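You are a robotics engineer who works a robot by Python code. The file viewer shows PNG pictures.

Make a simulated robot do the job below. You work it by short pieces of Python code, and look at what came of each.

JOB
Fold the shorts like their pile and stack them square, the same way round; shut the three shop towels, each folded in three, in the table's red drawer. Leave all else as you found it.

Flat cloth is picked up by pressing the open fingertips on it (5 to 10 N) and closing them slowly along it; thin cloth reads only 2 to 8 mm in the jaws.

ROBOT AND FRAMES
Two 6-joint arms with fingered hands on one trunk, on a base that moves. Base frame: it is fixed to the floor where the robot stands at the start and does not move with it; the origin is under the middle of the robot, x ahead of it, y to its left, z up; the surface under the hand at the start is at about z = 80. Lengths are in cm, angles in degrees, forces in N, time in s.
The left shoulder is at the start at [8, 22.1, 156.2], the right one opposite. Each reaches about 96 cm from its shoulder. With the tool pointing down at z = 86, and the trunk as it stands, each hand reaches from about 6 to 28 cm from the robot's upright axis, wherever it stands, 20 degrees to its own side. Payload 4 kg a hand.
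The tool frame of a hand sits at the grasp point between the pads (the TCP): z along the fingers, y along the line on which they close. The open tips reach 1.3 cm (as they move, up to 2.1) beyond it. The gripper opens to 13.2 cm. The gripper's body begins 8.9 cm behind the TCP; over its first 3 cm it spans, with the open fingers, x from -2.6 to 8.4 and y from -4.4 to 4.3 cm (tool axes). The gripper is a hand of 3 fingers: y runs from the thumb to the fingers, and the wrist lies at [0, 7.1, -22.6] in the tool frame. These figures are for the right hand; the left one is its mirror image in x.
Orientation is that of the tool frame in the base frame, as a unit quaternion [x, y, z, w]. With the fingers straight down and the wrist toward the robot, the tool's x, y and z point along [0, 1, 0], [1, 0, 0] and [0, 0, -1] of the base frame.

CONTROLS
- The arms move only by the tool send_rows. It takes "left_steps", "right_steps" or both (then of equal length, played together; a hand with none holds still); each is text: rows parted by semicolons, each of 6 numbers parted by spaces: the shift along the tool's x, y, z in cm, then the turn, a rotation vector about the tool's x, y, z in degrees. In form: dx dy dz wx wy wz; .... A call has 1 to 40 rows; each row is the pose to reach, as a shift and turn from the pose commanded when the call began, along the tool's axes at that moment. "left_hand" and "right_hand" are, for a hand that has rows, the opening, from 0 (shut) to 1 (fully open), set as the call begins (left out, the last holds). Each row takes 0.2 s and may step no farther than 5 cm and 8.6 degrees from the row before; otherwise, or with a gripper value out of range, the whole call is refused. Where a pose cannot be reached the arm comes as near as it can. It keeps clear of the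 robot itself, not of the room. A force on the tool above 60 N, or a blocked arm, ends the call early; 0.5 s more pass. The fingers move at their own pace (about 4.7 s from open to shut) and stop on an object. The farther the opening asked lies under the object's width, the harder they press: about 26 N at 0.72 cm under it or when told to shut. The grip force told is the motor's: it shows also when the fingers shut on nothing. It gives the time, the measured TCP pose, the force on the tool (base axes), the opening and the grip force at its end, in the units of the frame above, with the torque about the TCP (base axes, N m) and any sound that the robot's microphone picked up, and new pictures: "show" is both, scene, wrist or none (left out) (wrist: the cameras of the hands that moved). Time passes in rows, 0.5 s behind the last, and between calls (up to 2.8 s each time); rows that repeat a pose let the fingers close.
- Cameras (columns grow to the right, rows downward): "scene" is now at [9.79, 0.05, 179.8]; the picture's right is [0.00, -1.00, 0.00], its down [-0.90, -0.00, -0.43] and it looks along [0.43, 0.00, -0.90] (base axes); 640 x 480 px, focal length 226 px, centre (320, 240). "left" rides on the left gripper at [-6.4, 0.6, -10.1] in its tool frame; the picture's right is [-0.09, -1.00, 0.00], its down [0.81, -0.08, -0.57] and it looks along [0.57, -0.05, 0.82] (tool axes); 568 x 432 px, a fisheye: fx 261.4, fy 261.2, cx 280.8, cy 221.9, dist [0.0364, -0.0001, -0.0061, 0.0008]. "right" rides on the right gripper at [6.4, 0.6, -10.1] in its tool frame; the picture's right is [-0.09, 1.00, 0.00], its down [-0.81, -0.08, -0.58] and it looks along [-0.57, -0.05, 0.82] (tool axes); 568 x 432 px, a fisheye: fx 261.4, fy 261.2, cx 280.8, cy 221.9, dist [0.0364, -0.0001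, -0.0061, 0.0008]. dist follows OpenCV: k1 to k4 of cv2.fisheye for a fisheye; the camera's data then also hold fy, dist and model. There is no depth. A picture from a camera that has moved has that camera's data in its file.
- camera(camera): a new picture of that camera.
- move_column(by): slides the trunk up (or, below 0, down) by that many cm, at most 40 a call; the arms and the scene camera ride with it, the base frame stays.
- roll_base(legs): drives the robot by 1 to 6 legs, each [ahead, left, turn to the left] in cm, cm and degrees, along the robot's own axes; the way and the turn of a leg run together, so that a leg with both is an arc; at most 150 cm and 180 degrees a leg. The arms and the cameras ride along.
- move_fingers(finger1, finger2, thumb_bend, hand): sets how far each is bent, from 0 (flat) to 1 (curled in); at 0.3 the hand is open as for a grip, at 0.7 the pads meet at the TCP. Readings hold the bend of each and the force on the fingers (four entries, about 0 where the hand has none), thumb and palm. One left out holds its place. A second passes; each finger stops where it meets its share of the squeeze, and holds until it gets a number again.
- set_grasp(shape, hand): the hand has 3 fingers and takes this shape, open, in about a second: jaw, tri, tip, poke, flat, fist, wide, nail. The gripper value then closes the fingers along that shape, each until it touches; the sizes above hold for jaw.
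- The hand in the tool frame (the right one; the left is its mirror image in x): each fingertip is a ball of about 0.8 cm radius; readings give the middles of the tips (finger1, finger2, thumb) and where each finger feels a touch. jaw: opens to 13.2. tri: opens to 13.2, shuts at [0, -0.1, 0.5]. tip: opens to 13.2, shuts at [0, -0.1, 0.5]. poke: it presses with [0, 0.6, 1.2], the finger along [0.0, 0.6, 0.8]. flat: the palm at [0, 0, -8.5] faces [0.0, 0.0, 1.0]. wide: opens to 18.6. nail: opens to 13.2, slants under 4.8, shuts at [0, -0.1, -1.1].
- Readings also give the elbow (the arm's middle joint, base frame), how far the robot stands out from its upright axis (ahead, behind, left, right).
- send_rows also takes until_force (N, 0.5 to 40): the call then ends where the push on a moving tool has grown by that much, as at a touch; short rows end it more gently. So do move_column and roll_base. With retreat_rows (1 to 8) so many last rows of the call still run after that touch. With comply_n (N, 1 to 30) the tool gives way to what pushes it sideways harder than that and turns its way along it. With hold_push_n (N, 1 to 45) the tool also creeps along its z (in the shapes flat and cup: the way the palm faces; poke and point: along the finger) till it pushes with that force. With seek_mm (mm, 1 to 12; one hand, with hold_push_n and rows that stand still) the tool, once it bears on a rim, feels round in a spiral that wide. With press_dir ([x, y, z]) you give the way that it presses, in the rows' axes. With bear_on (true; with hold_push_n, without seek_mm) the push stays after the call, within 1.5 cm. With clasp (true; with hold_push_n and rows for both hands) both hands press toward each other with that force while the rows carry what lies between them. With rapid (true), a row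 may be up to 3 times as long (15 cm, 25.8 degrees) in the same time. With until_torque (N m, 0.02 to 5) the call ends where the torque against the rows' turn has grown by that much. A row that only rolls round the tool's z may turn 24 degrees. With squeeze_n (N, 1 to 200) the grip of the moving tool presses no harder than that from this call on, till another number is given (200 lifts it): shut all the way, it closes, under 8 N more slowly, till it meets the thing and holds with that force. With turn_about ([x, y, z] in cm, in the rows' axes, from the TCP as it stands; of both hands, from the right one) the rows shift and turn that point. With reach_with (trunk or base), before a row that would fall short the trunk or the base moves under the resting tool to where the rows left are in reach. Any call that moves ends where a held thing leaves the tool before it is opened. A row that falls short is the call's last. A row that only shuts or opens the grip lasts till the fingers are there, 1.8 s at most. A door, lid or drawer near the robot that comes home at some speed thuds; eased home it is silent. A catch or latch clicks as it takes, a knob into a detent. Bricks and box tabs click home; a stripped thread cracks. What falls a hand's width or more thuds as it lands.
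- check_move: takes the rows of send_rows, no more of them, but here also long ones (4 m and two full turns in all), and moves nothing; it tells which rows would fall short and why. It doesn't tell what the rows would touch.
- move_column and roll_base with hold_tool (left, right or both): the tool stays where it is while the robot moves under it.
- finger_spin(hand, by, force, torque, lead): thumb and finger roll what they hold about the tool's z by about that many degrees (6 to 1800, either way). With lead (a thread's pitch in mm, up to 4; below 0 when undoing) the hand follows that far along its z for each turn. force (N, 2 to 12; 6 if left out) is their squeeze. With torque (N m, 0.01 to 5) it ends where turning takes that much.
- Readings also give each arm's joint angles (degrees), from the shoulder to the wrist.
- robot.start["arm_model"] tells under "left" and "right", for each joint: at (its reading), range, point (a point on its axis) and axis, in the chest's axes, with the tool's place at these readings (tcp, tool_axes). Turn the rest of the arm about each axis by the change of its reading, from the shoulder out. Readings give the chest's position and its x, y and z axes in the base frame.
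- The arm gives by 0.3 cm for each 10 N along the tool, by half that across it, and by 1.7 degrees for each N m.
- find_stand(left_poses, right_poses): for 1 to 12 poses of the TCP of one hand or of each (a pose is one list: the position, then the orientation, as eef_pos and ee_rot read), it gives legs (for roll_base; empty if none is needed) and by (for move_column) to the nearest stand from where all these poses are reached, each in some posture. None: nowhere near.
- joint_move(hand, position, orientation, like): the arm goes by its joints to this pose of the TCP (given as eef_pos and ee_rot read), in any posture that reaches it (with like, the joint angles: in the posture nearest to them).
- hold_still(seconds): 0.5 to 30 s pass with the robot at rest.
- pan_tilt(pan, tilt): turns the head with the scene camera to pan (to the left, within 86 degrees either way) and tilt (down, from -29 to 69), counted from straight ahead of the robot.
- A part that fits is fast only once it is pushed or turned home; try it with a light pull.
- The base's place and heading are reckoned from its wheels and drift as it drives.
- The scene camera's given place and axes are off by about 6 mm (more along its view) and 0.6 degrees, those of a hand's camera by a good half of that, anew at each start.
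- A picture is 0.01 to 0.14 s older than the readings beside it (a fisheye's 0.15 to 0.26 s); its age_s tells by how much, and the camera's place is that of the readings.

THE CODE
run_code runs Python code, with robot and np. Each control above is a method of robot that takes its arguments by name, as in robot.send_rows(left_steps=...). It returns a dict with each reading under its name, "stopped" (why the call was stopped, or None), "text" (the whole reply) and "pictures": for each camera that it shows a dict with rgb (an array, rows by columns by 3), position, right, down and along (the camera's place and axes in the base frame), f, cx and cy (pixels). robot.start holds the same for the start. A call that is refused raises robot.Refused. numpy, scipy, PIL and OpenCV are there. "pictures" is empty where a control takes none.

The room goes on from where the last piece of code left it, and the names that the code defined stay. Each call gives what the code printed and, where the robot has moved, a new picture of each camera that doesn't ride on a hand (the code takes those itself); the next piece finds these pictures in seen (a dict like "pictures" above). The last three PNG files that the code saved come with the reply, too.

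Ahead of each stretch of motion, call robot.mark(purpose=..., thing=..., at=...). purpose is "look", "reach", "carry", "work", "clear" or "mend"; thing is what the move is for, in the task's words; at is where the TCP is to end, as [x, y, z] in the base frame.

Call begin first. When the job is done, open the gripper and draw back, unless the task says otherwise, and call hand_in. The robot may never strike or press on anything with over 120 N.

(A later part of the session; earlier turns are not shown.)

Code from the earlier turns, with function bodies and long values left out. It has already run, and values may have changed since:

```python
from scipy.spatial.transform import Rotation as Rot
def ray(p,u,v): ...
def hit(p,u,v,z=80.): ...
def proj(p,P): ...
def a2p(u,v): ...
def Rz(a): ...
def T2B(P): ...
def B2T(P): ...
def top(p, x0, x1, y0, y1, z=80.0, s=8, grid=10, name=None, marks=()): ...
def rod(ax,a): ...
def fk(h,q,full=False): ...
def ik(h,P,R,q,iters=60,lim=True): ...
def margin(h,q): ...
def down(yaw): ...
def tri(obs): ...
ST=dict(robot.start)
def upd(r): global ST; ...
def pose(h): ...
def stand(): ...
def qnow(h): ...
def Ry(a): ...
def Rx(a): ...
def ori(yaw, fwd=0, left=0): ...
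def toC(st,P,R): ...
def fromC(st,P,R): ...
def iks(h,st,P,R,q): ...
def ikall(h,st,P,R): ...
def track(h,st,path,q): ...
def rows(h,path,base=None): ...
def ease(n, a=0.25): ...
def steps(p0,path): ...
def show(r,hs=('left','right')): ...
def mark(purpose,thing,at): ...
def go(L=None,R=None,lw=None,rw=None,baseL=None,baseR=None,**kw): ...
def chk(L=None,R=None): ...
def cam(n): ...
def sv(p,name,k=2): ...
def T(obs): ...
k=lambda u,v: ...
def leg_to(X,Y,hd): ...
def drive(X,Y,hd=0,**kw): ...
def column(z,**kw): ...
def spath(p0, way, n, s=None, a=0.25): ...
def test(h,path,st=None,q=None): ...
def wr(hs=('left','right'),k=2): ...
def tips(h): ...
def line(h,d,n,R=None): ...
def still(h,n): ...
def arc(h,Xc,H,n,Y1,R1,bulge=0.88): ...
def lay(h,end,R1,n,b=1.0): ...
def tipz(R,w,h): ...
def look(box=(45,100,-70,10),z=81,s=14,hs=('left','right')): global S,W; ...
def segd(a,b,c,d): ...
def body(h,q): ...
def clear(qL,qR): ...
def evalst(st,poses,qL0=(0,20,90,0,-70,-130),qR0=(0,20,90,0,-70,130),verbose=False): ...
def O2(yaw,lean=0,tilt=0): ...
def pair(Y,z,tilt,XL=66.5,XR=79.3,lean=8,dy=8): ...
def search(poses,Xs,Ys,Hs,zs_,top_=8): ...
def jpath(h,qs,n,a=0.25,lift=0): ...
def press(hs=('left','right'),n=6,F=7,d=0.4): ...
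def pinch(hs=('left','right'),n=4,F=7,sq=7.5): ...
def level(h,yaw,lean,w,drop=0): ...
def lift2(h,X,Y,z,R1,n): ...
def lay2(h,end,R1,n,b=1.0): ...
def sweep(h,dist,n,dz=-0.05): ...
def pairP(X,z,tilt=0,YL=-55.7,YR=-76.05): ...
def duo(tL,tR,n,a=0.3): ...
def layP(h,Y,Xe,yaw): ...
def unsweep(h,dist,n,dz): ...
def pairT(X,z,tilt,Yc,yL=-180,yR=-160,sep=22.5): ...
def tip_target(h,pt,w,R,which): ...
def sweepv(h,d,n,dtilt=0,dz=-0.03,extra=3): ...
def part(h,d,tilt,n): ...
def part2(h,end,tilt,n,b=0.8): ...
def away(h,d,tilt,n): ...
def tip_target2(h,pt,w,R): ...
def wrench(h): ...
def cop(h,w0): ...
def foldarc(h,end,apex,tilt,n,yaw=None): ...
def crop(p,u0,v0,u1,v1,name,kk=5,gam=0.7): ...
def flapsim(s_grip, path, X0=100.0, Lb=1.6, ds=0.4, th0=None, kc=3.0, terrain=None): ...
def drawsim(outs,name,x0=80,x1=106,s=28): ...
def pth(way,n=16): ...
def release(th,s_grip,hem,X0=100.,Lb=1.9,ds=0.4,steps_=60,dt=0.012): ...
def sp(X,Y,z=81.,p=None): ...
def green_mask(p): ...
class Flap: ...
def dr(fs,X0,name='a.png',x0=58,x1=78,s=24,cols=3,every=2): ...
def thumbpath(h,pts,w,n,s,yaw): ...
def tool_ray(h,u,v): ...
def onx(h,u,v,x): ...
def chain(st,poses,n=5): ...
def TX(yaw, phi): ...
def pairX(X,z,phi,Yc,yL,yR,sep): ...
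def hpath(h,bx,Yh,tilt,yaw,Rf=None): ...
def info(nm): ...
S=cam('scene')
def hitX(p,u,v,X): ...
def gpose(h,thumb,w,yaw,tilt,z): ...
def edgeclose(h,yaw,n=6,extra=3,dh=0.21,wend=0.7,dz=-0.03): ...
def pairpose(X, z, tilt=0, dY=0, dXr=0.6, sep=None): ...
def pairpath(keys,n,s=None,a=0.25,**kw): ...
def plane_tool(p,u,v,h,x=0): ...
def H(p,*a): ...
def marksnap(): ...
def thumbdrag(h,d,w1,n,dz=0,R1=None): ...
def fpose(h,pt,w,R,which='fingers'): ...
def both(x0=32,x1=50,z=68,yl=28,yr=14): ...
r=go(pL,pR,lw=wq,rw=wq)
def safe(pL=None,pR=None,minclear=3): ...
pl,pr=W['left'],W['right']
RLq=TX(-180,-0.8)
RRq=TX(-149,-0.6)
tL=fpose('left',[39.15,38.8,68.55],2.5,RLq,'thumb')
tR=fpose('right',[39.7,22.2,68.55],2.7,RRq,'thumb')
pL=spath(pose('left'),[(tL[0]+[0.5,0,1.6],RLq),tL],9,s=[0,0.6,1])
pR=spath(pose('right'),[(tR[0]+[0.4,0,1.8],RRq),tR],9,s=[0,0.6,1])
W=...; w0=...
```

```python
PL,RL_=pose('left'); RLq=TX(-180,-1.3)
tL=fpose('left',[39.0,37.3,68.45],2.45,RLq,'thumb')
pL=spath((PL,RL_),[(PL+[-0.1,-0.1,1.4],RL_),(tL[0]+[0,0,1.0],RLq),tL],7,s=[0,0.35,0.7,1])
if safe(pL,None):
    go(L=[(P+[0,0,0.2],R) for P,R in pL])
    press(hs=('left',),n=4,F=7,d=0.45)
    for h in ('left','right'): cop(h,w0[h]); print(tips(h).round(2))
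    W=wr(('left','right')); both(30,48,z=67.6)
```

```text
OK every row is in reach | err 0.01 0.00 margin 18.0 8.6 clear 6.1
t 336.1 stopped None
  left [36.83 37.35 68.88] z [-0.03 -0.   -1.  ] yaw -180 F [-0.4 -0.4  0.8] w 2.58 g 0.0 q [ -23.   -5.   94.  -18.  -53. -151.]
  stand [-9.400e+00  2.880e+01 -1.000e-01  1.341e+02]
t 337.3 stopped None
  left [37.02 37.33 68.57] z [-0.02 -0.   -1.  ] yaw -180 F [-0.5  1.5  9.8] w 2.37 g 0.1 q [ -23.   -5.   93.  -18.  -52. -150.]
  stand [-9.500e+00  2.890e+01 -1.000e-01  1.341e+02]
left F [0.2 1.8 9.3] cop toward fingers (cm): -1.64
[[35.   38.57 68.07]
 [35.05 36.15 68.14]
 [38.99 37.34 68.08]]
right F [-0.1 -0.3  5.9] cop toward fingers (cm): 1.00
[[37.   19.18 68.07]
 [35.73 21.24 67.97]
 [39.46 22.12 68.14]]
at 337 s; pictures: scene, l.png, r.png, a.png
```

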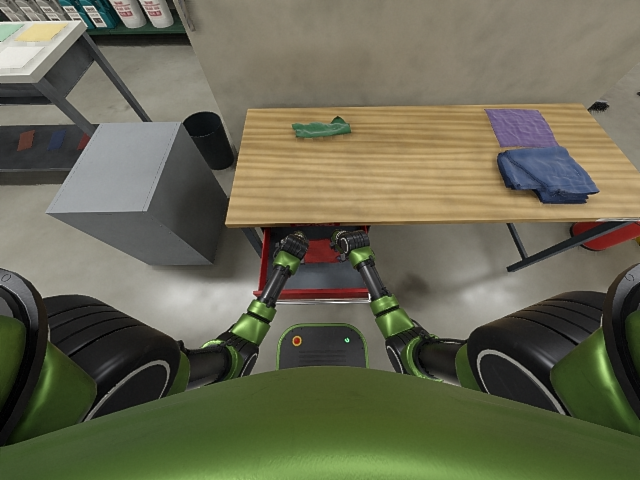

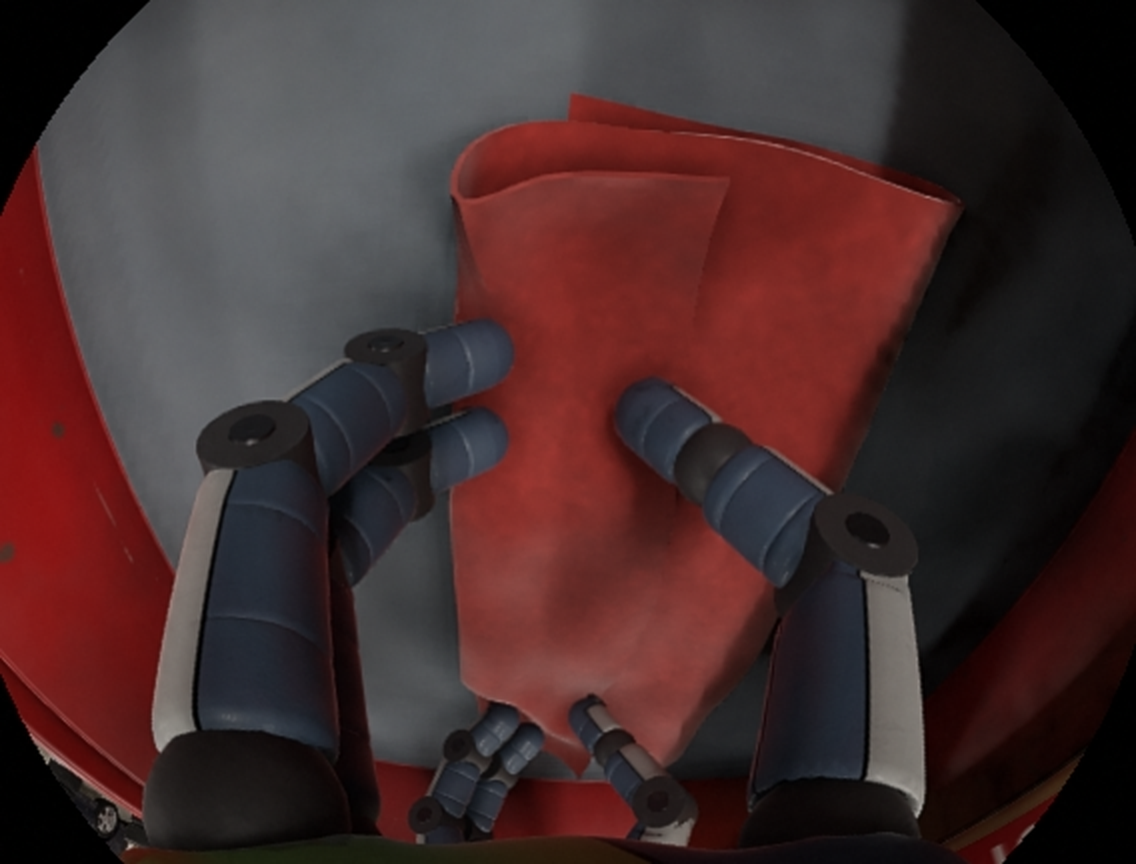

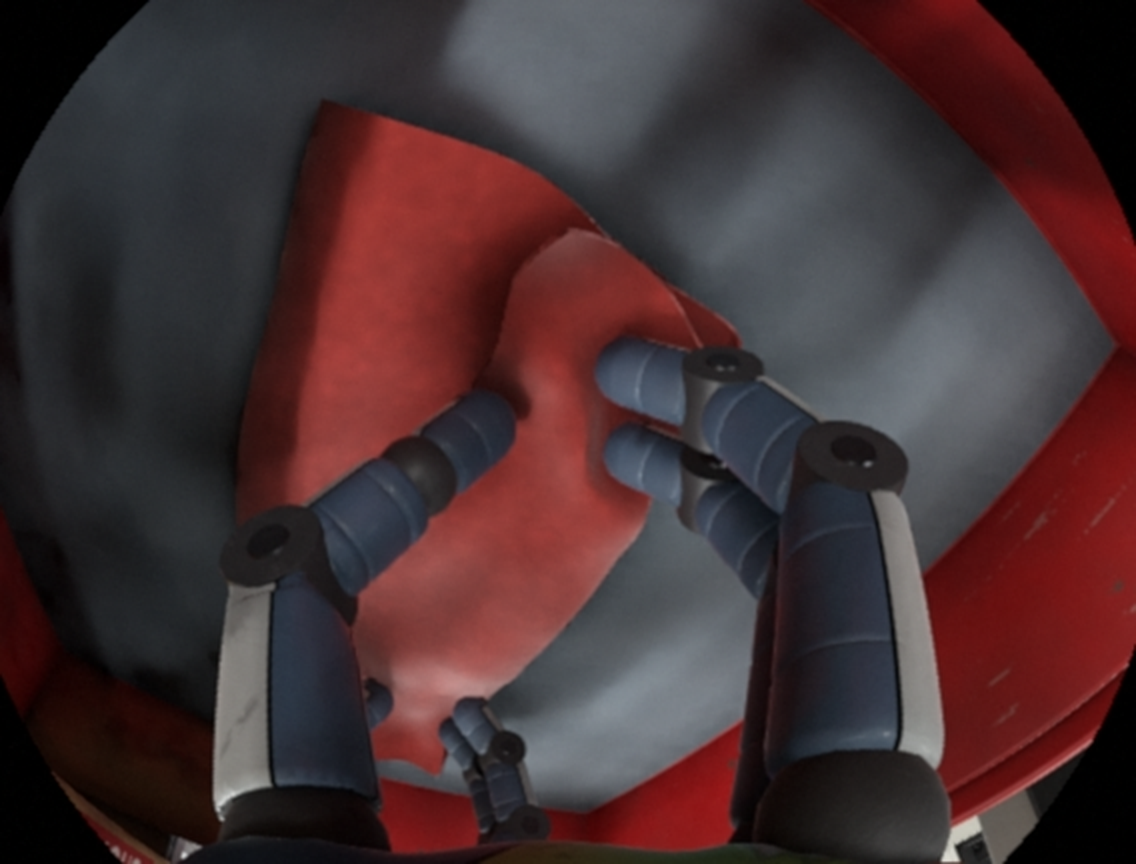

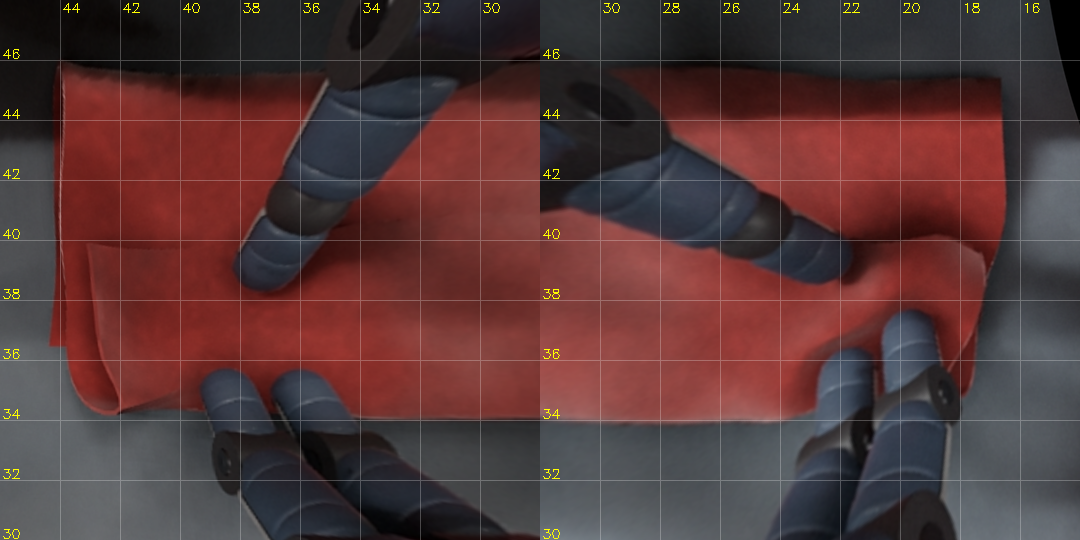

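```python
def closeto(h,which,n=5,extra=3,dtilt=0,dz=-0.03,wend=0.2):
    P,R=pose(h); w=ST[h+'_gripper_width']; sgn=1 if which=='fingers' else -1
    d=R[:,1]*sgn*(w-wend)/2; d[2]=0
    R1=Rot.from_rotvec(R[:,0]*np.radians(dtilt)).as_matrix()@R
    return [(P+d*min(1,i/n)+[0,0,dz],R1) for i in range(1,n+extra+1)]
print(np.allclose(Rot.from_rotvec(TX(-180,0)[:,0]*np.radians(5)).as_matrix()@TX(-180,0),TX(-180,5),atol=1e-6))
pL=closeto('left','fingers',dtilt=1.0); pR=closeto('right','fingers',n=4,extra=4,dtilt=0)
go(pL,pR,lw=0,rw=0,hold_push_n=7.5,squeeze_n=14)
W0=wr(('left','right'))
mark('carry','red shop towel',[37,37.5,96])
go(line('left',[0.2,-0.15,3.5],5),line('right',[-0.1,0.15,3.5],5))
look(box=(28,54,10,50),z=68,s=24)
```

```text
True
t 339.5 stopped None
  left [35.79 37.22 68.54] z [-0.01 -0.01 -1.  ] yaw 180 F [-1.1 -2.5  6.1] w 0.08 g 14.0 q [ -24.   -7.   95.  -19.  -52. -149.]
  right [37.07 20.7  68.28] z [-0.01 -0.01 -1.  ] yaw -149 F [1.  4.1 6.7] w 1.02 g 14.3 q [-18.  -5.  92.  11. -49. 163.]
  stand [-9.500e+00  2.890e+01 -1.000e-01  1.341e+02]
t 341.1 stopped None
  left [35.97 37.16 71.79] z [-0.01 -0.   -1.  ] yaw -180 F [-0.5 -0.5 -0.6] w 0.06 g 14.8 q [ -24.   -7.  100.  -18.  -58. -151.]
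  right [36.79 20.72 71.38] z [-0.01 -0.01 -1.  ] yaw -149 F [ 1.   0.4 -1. ] w 1.02 g 14.3 q [-18.  -6.  99.  10. -54. 164.]
  stand [-9.300e+00  2.880e+01 -1.000e-01  1.341e+02]
LOG 71
at 341 s; pictures: scene, l.png, r.png, a.png
```

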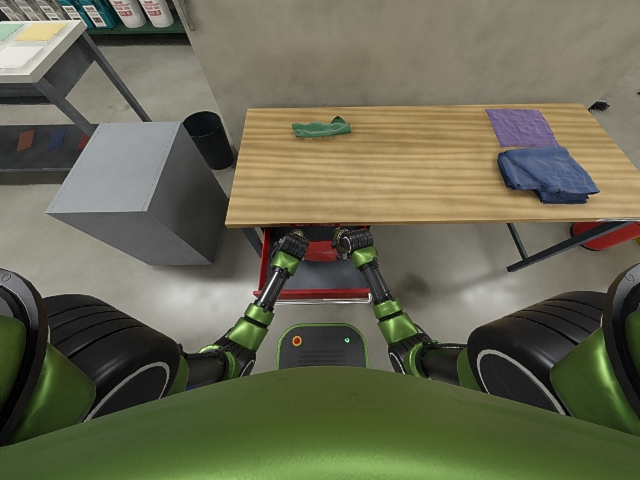

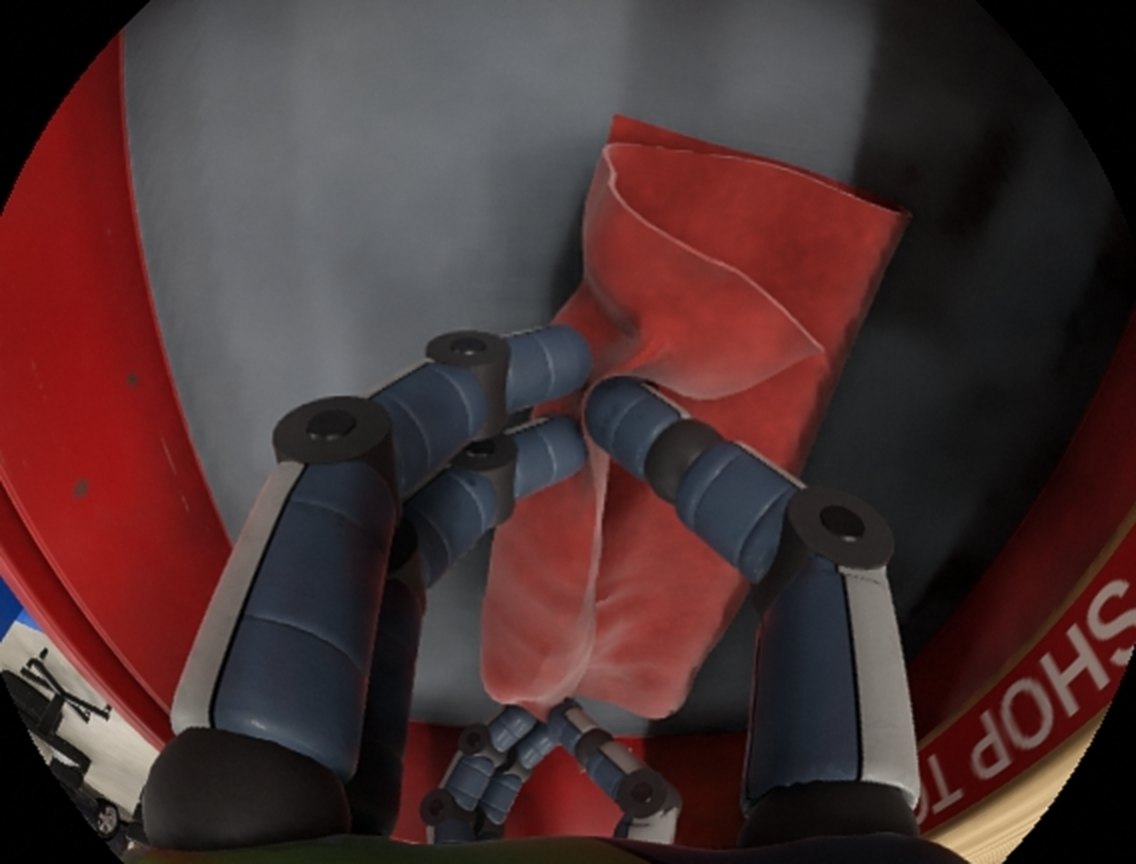

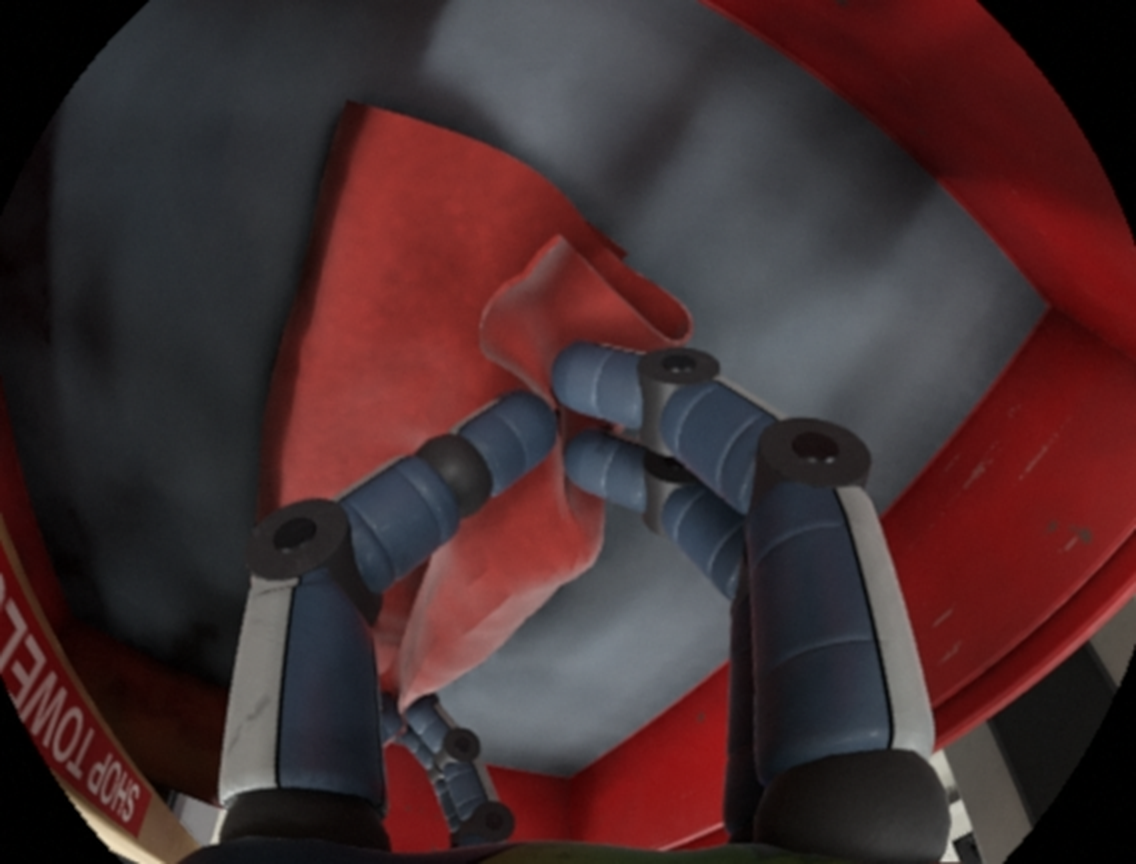

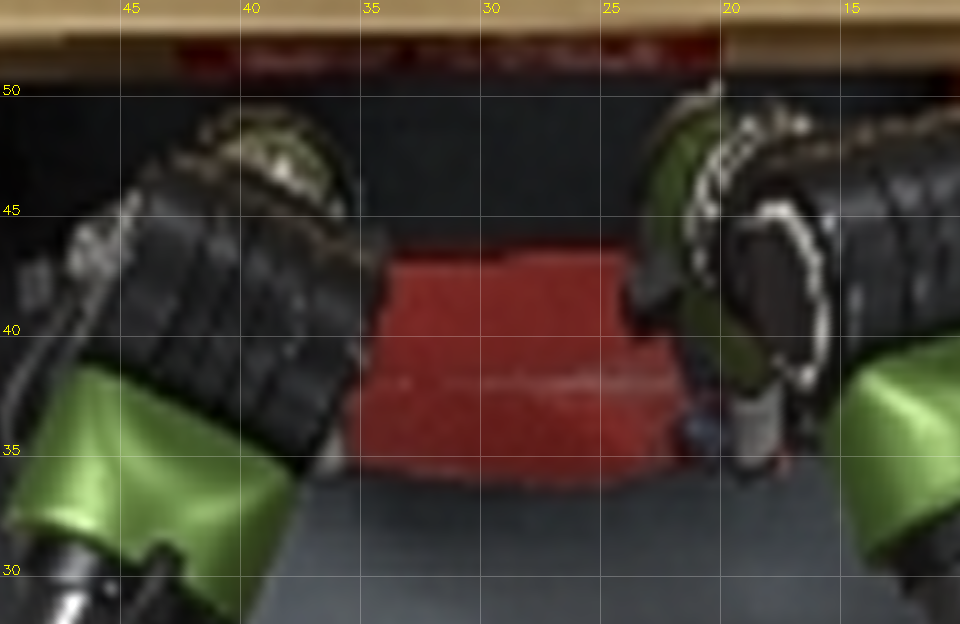

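```python
PL0,RL0=pose('left'); PR0,RR0=pose('right')
pL,pR=pairpath([(37.5,81,0,0.2),(37.3,89,0,0.4),(35.3,95.3,0,0.6)],20,dXr=0.6)
if safe(pL,pR):
    go(pL,pR)
    look(box=(28,54,10,50),z=68,s=24)
    crop(S,500,330,800,630,'a.png',kk=7,gam=0.65)
```

```text
OK every row is in reach | err 0.02 0.02 margin 9.0 0.2 clear 6.2
t 345.5 stopped None
  left [35.3  37.8  95.27] z [-0.01 -0.   -1.  ] yaw 180 F [-0.8 -0.9 -0.3] w 0.06 g 13.8 q [ -24.    2.  132.  -15.  -97. -163.]
  right [35.93 21.23 95.29] z [-0.01 -0.01 -1.  ] yaw -149 F [ 0.8  0.9 -1.3] w 1.02 g 14.5 q [-20.   4. 130.   7. -96. 172.]
  stand [-9.300e+00  2.880e+01 -1.000e-01  1.341e+02]
LOG 72
at 347 s; pictures: scene, l.png, r.png, a.png
```

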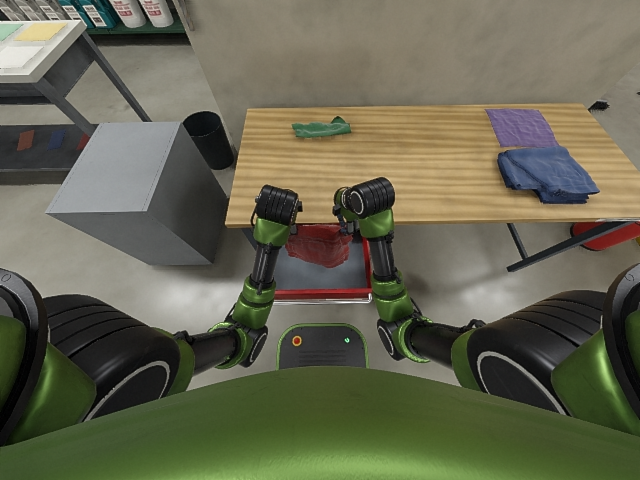

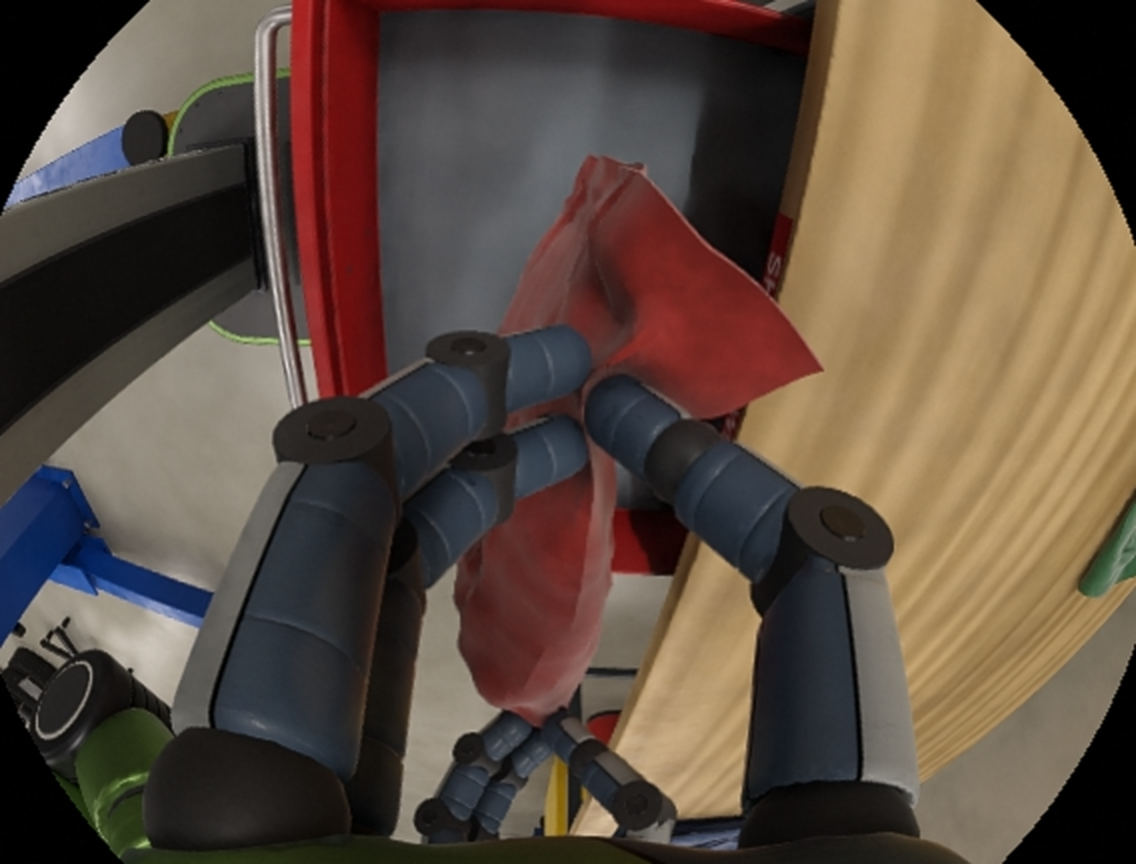

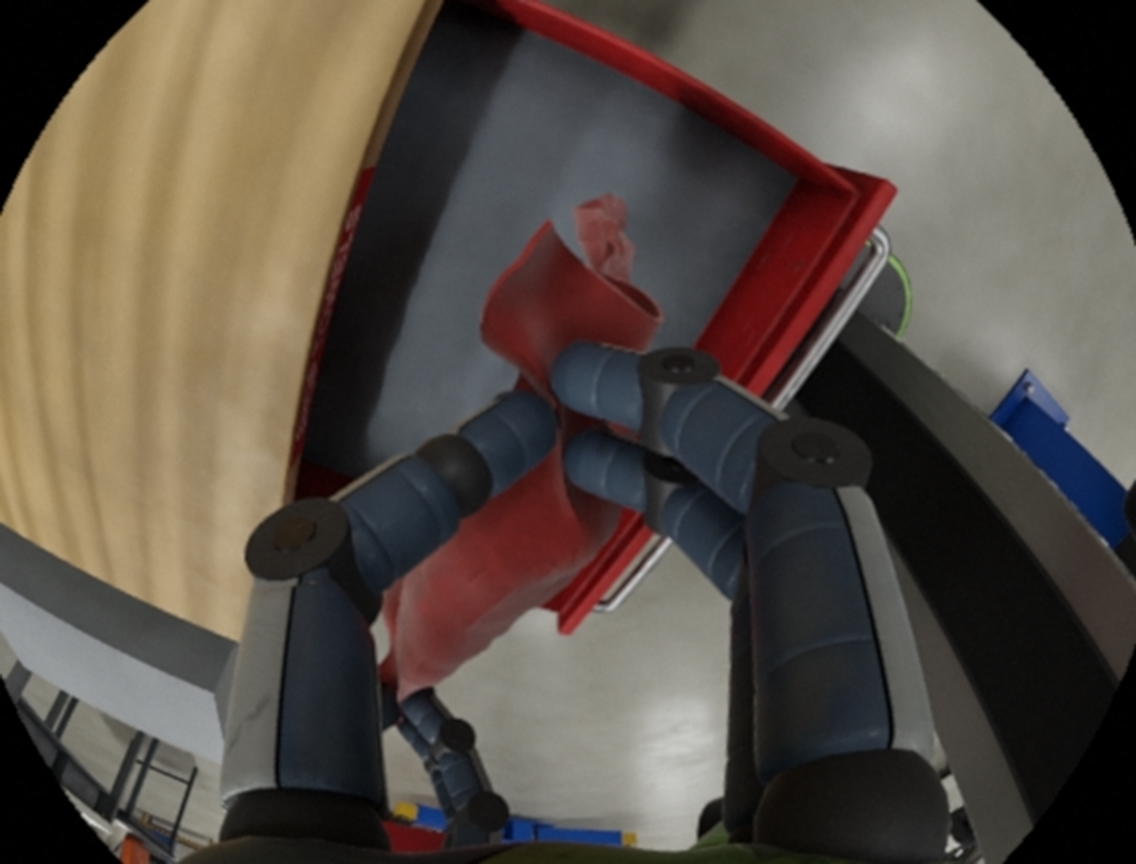

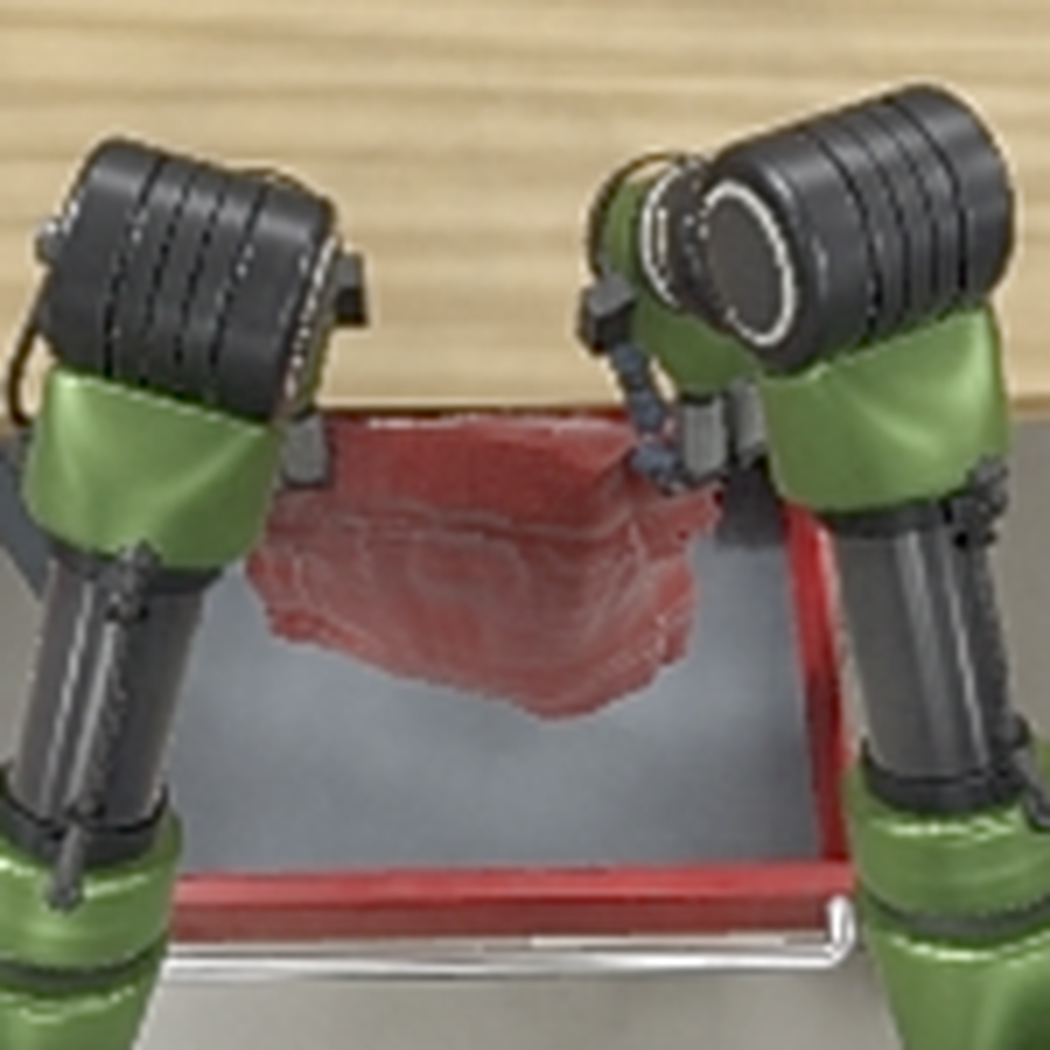

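```python
pl,pr=W['left'],W['right']
sc=lambda u,v:(S,250+u/7-.5,165+v/7-.5)
for z in (68,70,72):
    print(z,[B2T(hit(*sc(u,v),z)).round(1).tolist() for u,v in ((277,635),(400,672),(550,720),(620,700),(685,655))])
for uv in ((589,157),(645,165),(615,160)): print('L',uv,T([(pl,*k(*uv)),sc(277,635)]))
for uv in ((575,208),(610,195),(626,203)): print('R',uv,T([(pr,*k(*uv)),sc(685,655)]))
for tl in (15,25,35):
    pL,pR=pairpath([(33,93,tl,0.6),(38,88,tl,0.6),(44.5,84,tl,0.6),(43,83,tl,0.6),(35,78,tl,0.6),(36,73,tl,0.6),(40,69.5,tl,0.6)],30); safe(pL,pR); test('right',pR)
```

```text
68 [[36.5, 42.0, 68.0], [34.1, 34.5, 68.0], [31.1, 25.5, 68.0], [32.3, 21.2, 68.0], [35.2, 17.2, 68.0]]
70 [[35.7, 41.8, 70.0], [33.4, 34.3, 70.0], [30.4, 25.5, 70.0], [31.6, 21.4, 70.0], [34.4, 17.4, 70.0]]
72 [[34.9, 41.5, 72.0], [32.6, 34.2, 72.0], [29.7, 25.6, 72.0], [30.9, 21.6, 72.0], [33.7, 17.7, 72.0]]
L (589, 157) (array([36.4, 41.9, 68.5]), np.float64(0.4))
L (645, 165) (array([40.6, 42.3, 60.2]), np.float64(6.5))
L (615, 160) (array([38.2, 42.1, 64.7]), np.float64(3.2))
R (575, 208) (array([34.7, 18.8, 71.1]), np.float64(8.5))
R (610, 195) (array([33.7, 17.9, 72.1]), np.float64(1.4))
R (626, 203) (array([33. , 18. , 73.8]), np.float64(0.2))
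OK every row is in reach | err 0.02 0.02 margin 9.0 0.4 clear 6.3
right err 0.02 margin 0 |j5|min 33 dq 6 end [-20.  -7.  93.   5. -33. 163.] steps [2.3 3.7]
NOT OK right hand would fall short: row 21, 22 (row 21: joint 6 at its end (1 is at the shoulder); short by 0.8 cm and 1.0 degrees; another posture of the arm reaches  | err 0.02 1.66 margin 8.3 0.0 clear 6.4
right err 1.66 margin 0 |j5|min 19 dq 10 end [-22. -11.  92.  -3. -19. 169.] steps [2.4 6. ]
NOT OK right hand would fall short: row 8, 9, 10, 19, 20, 21, 22, 23, 24, 25, 26, 27, 28, 29, 30 (row 8: joint 6 at its end (1 is at the shoulder); short by 0.8 cm and | err 0.02 13.63 margin 7.5 0.0 clear 6.4
right err 13.63 margin 0 |j5|min 9 dq 13 end [-26. -14.  91. -38.  -9. 172.] steps [2.4 8.1]
at 348 s; pictures: scene
```

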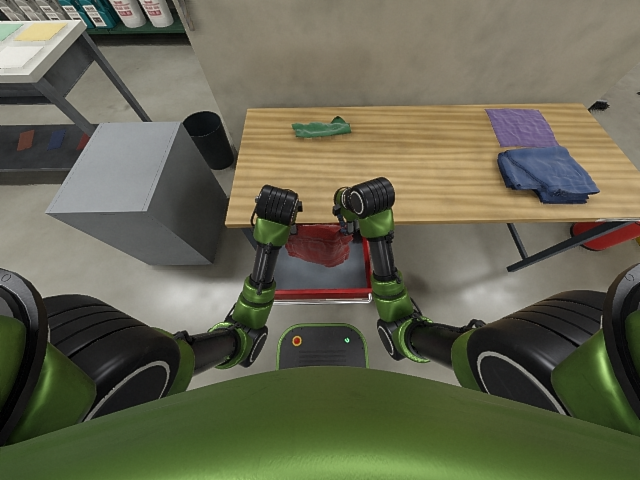

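```python
keys=[(32.6,94.4,8,0.8),(33.6,92.4,13,0.8),(39,88.7,15,0.8),(45,85.0,15,0.8)]
pL,pR=pairpath(keys,16,a=0.2,dXr=0.8)
if safe(pL,pR):
    go(pL,pR)
    look(box=(28,54,10,50),z=67.3,s=24)
```

```text
OK every row is in reach | err 0.02 0.05 margin 9.1 0.0 clear 6.3
t 351.2 stopped None
  left [44.99 38.05 85.  ] z [ 0.25  0.   -0.97] yaw -180 F [ 0.  -1.5 -0.8] w 0.06 g 14.5 q [ -21.   -1.  112.  -20.  -60. -157.]
  right [45.81 21.58 85.01] z [ 0.25 -0.01 -0.97] yaw -148 F [-0.8  0.   0.4] w 1.02 g 13.8 q [-18.   1. 111.   5. -59. 164.]
  stand [-9.300e+00  2.880e+01 -1.000e-01  1.341e+02]
LOG 73
at 351 s; pictures: scene, l.png, r.png, a.png
```

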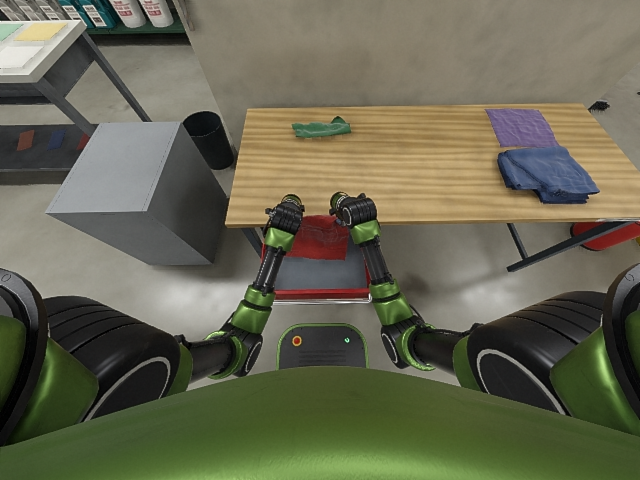

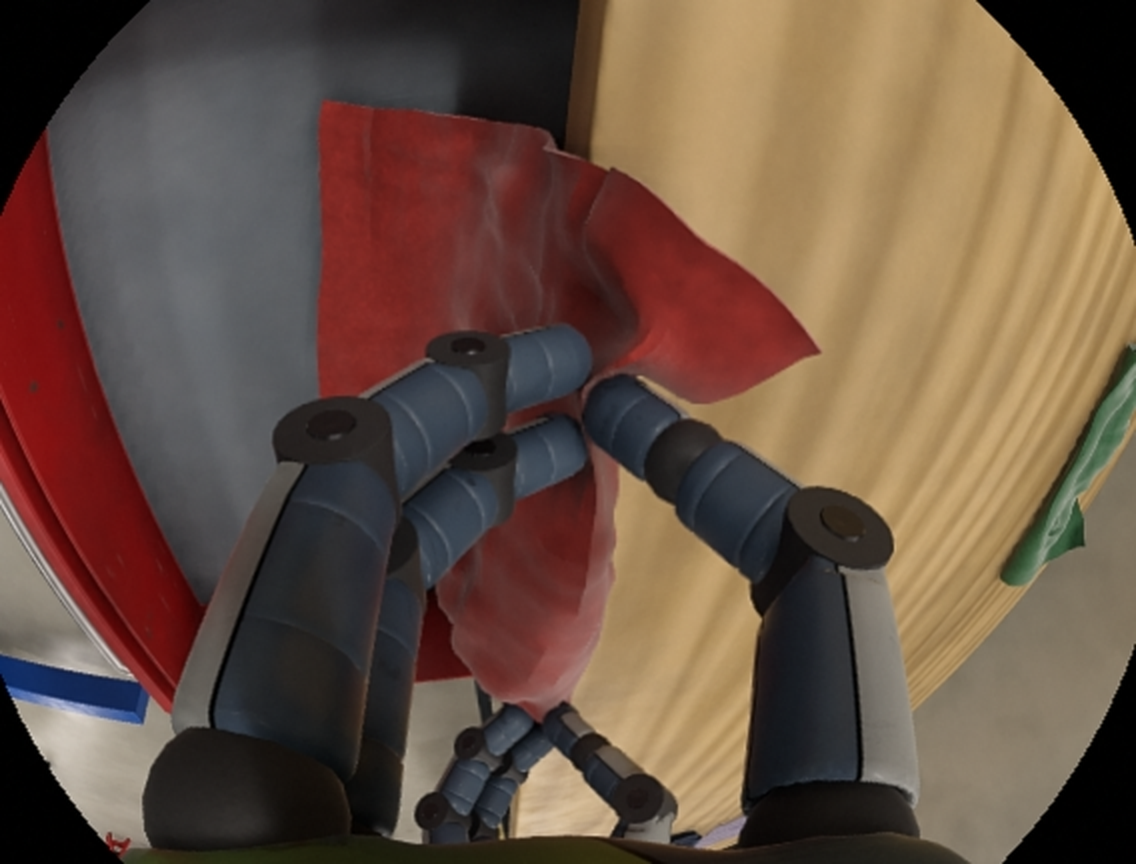

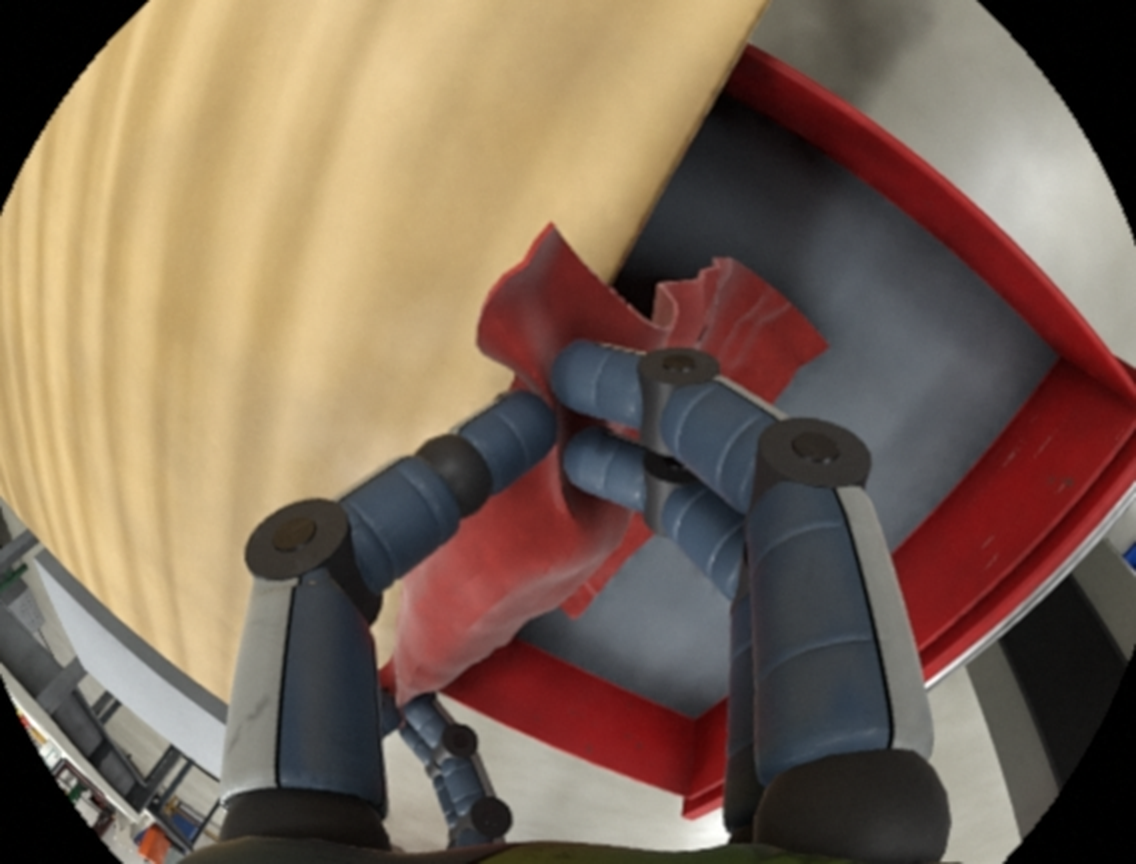

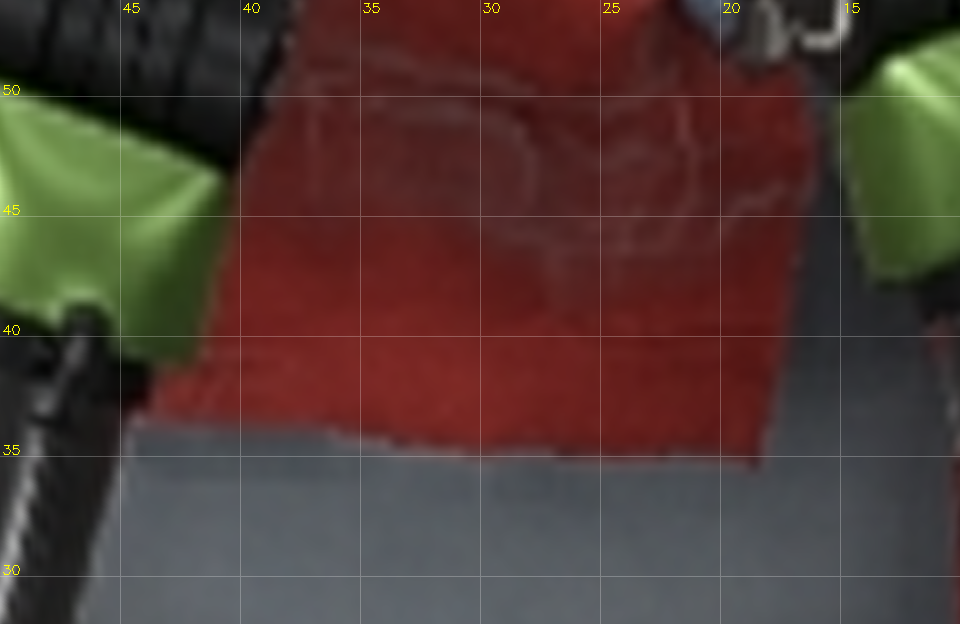

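```python
pl,pr=W['left'],W['right']
print('hem L',H(pl,(322,101,67.1),(319,250,67.1),(319,390,67.1)),T([(pl,*k(322,101)),(pr,*k(576,618))]))
print('L side',H(pl,(440,115,67.1),(500,122,68),(545,130,70),(545,130,73)))
print('hem R',H(pr,(828,347,67.1),(798,372,67.1),(650,535,67.1)))
print('R side',H(pr,(780,295,67.2),(728,259,68.5),(728,259,70.5)))
print('old crease L',T([(pl,*k(612,168)),sp(0,0)]) if False else H(pl,(612,168,80),(612,168,82)))
```

```text
hem L [(37.1, 45.3, 67.1), (36.6, 37.7, 67.1), (35.7, 29.4, 67.1)] (array([37.2, 45.2, 68.1]), np.float64(0.0))
L side [(42.8, 44.4, 67.1), (45.6, 44.2, 68.0), (47.4, 44.0, 70.0), (46.7, 44.0, 73.0)]
hem R [(34.7, 19.0, 67.1), (35.3, 21.2, 67.1), (36.5, 35.7, 67.1)]
R side [(38.7, 18.1, 67.2), (42.3, 17.8, 68.5), (42.6, 17.7, 70.5)]
old crease L [(47.2, 43.3, 80.0), (46.4, 43.5, 82.0)]
at 351 s; pictures: none, as the robot has not moved
```

```python
def pairpath2(keys,n,s=None,a=0.25):
    ps=[pairpose(kk[0],kk[1],kk[2],kk[3],kk[4]) for kk in keys]
    if s is None:
        pts=[pose('left')]+[p[0] for p in ps]
        d=[np.linalg.norm(pts[i+1][0]-pts[i][0])+0.1*np.degrees(Rot.from_matrix(pts[i][1].T@pts[i+1][1]).magnitude())+1e-3 for i in range(len(pts)-1)]
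        s=np.r_[0,np.cumsum(d)]; s=s/s[-1]
    return spath(pose('left'),[p[0] for p in ps],n,s=s,a=a),spath(pose('right'),[p[1] for p in ps],n,s=s,a=a)
keys=[(44.5,82.0,15,0.8,0.8),(41.0,79.7,14,0.7,0.2),(38.8,76.3,12,0.6,-0.6),(38.8,73.8,10,0.6,-0.8)]
pL,pR=pairpath2(keys,15,a=0.2)
if safe(pL,pR):
    go(pL,pR)
    look(box=(28,54,10,50),z=67.3,s=24); both(31,49,z=67.6,yl=29,yr=14)
```

```text
OK every row is in reach | err 0.02 0.02 margin 15.2 5.3 clear 6.2
t 354.5 stopped None
  left [38.89 37.67 73.79] z [ 0.17 -0.01 -0.99] yaw 180 F [ 0.2 -0.6  0.2] w 0.06 g 13.8 q [ -24.   -9.  103.  -24.  -49. -148.]
  right [38.02 21.34 73.81] z [ 0.17 -0.01 -0.99] yaw -149 F [ 0.2 -0.2  0.4] w 1.02 g 13.9 q [-21. -10. 104.   5. -46. 166.]
  stand [-9.300e+00  2.880e+01 -1.000e-01  1.341e+02]
LOG 74
at 354 s; pictures: scene, l.png, r.png, a.png
```

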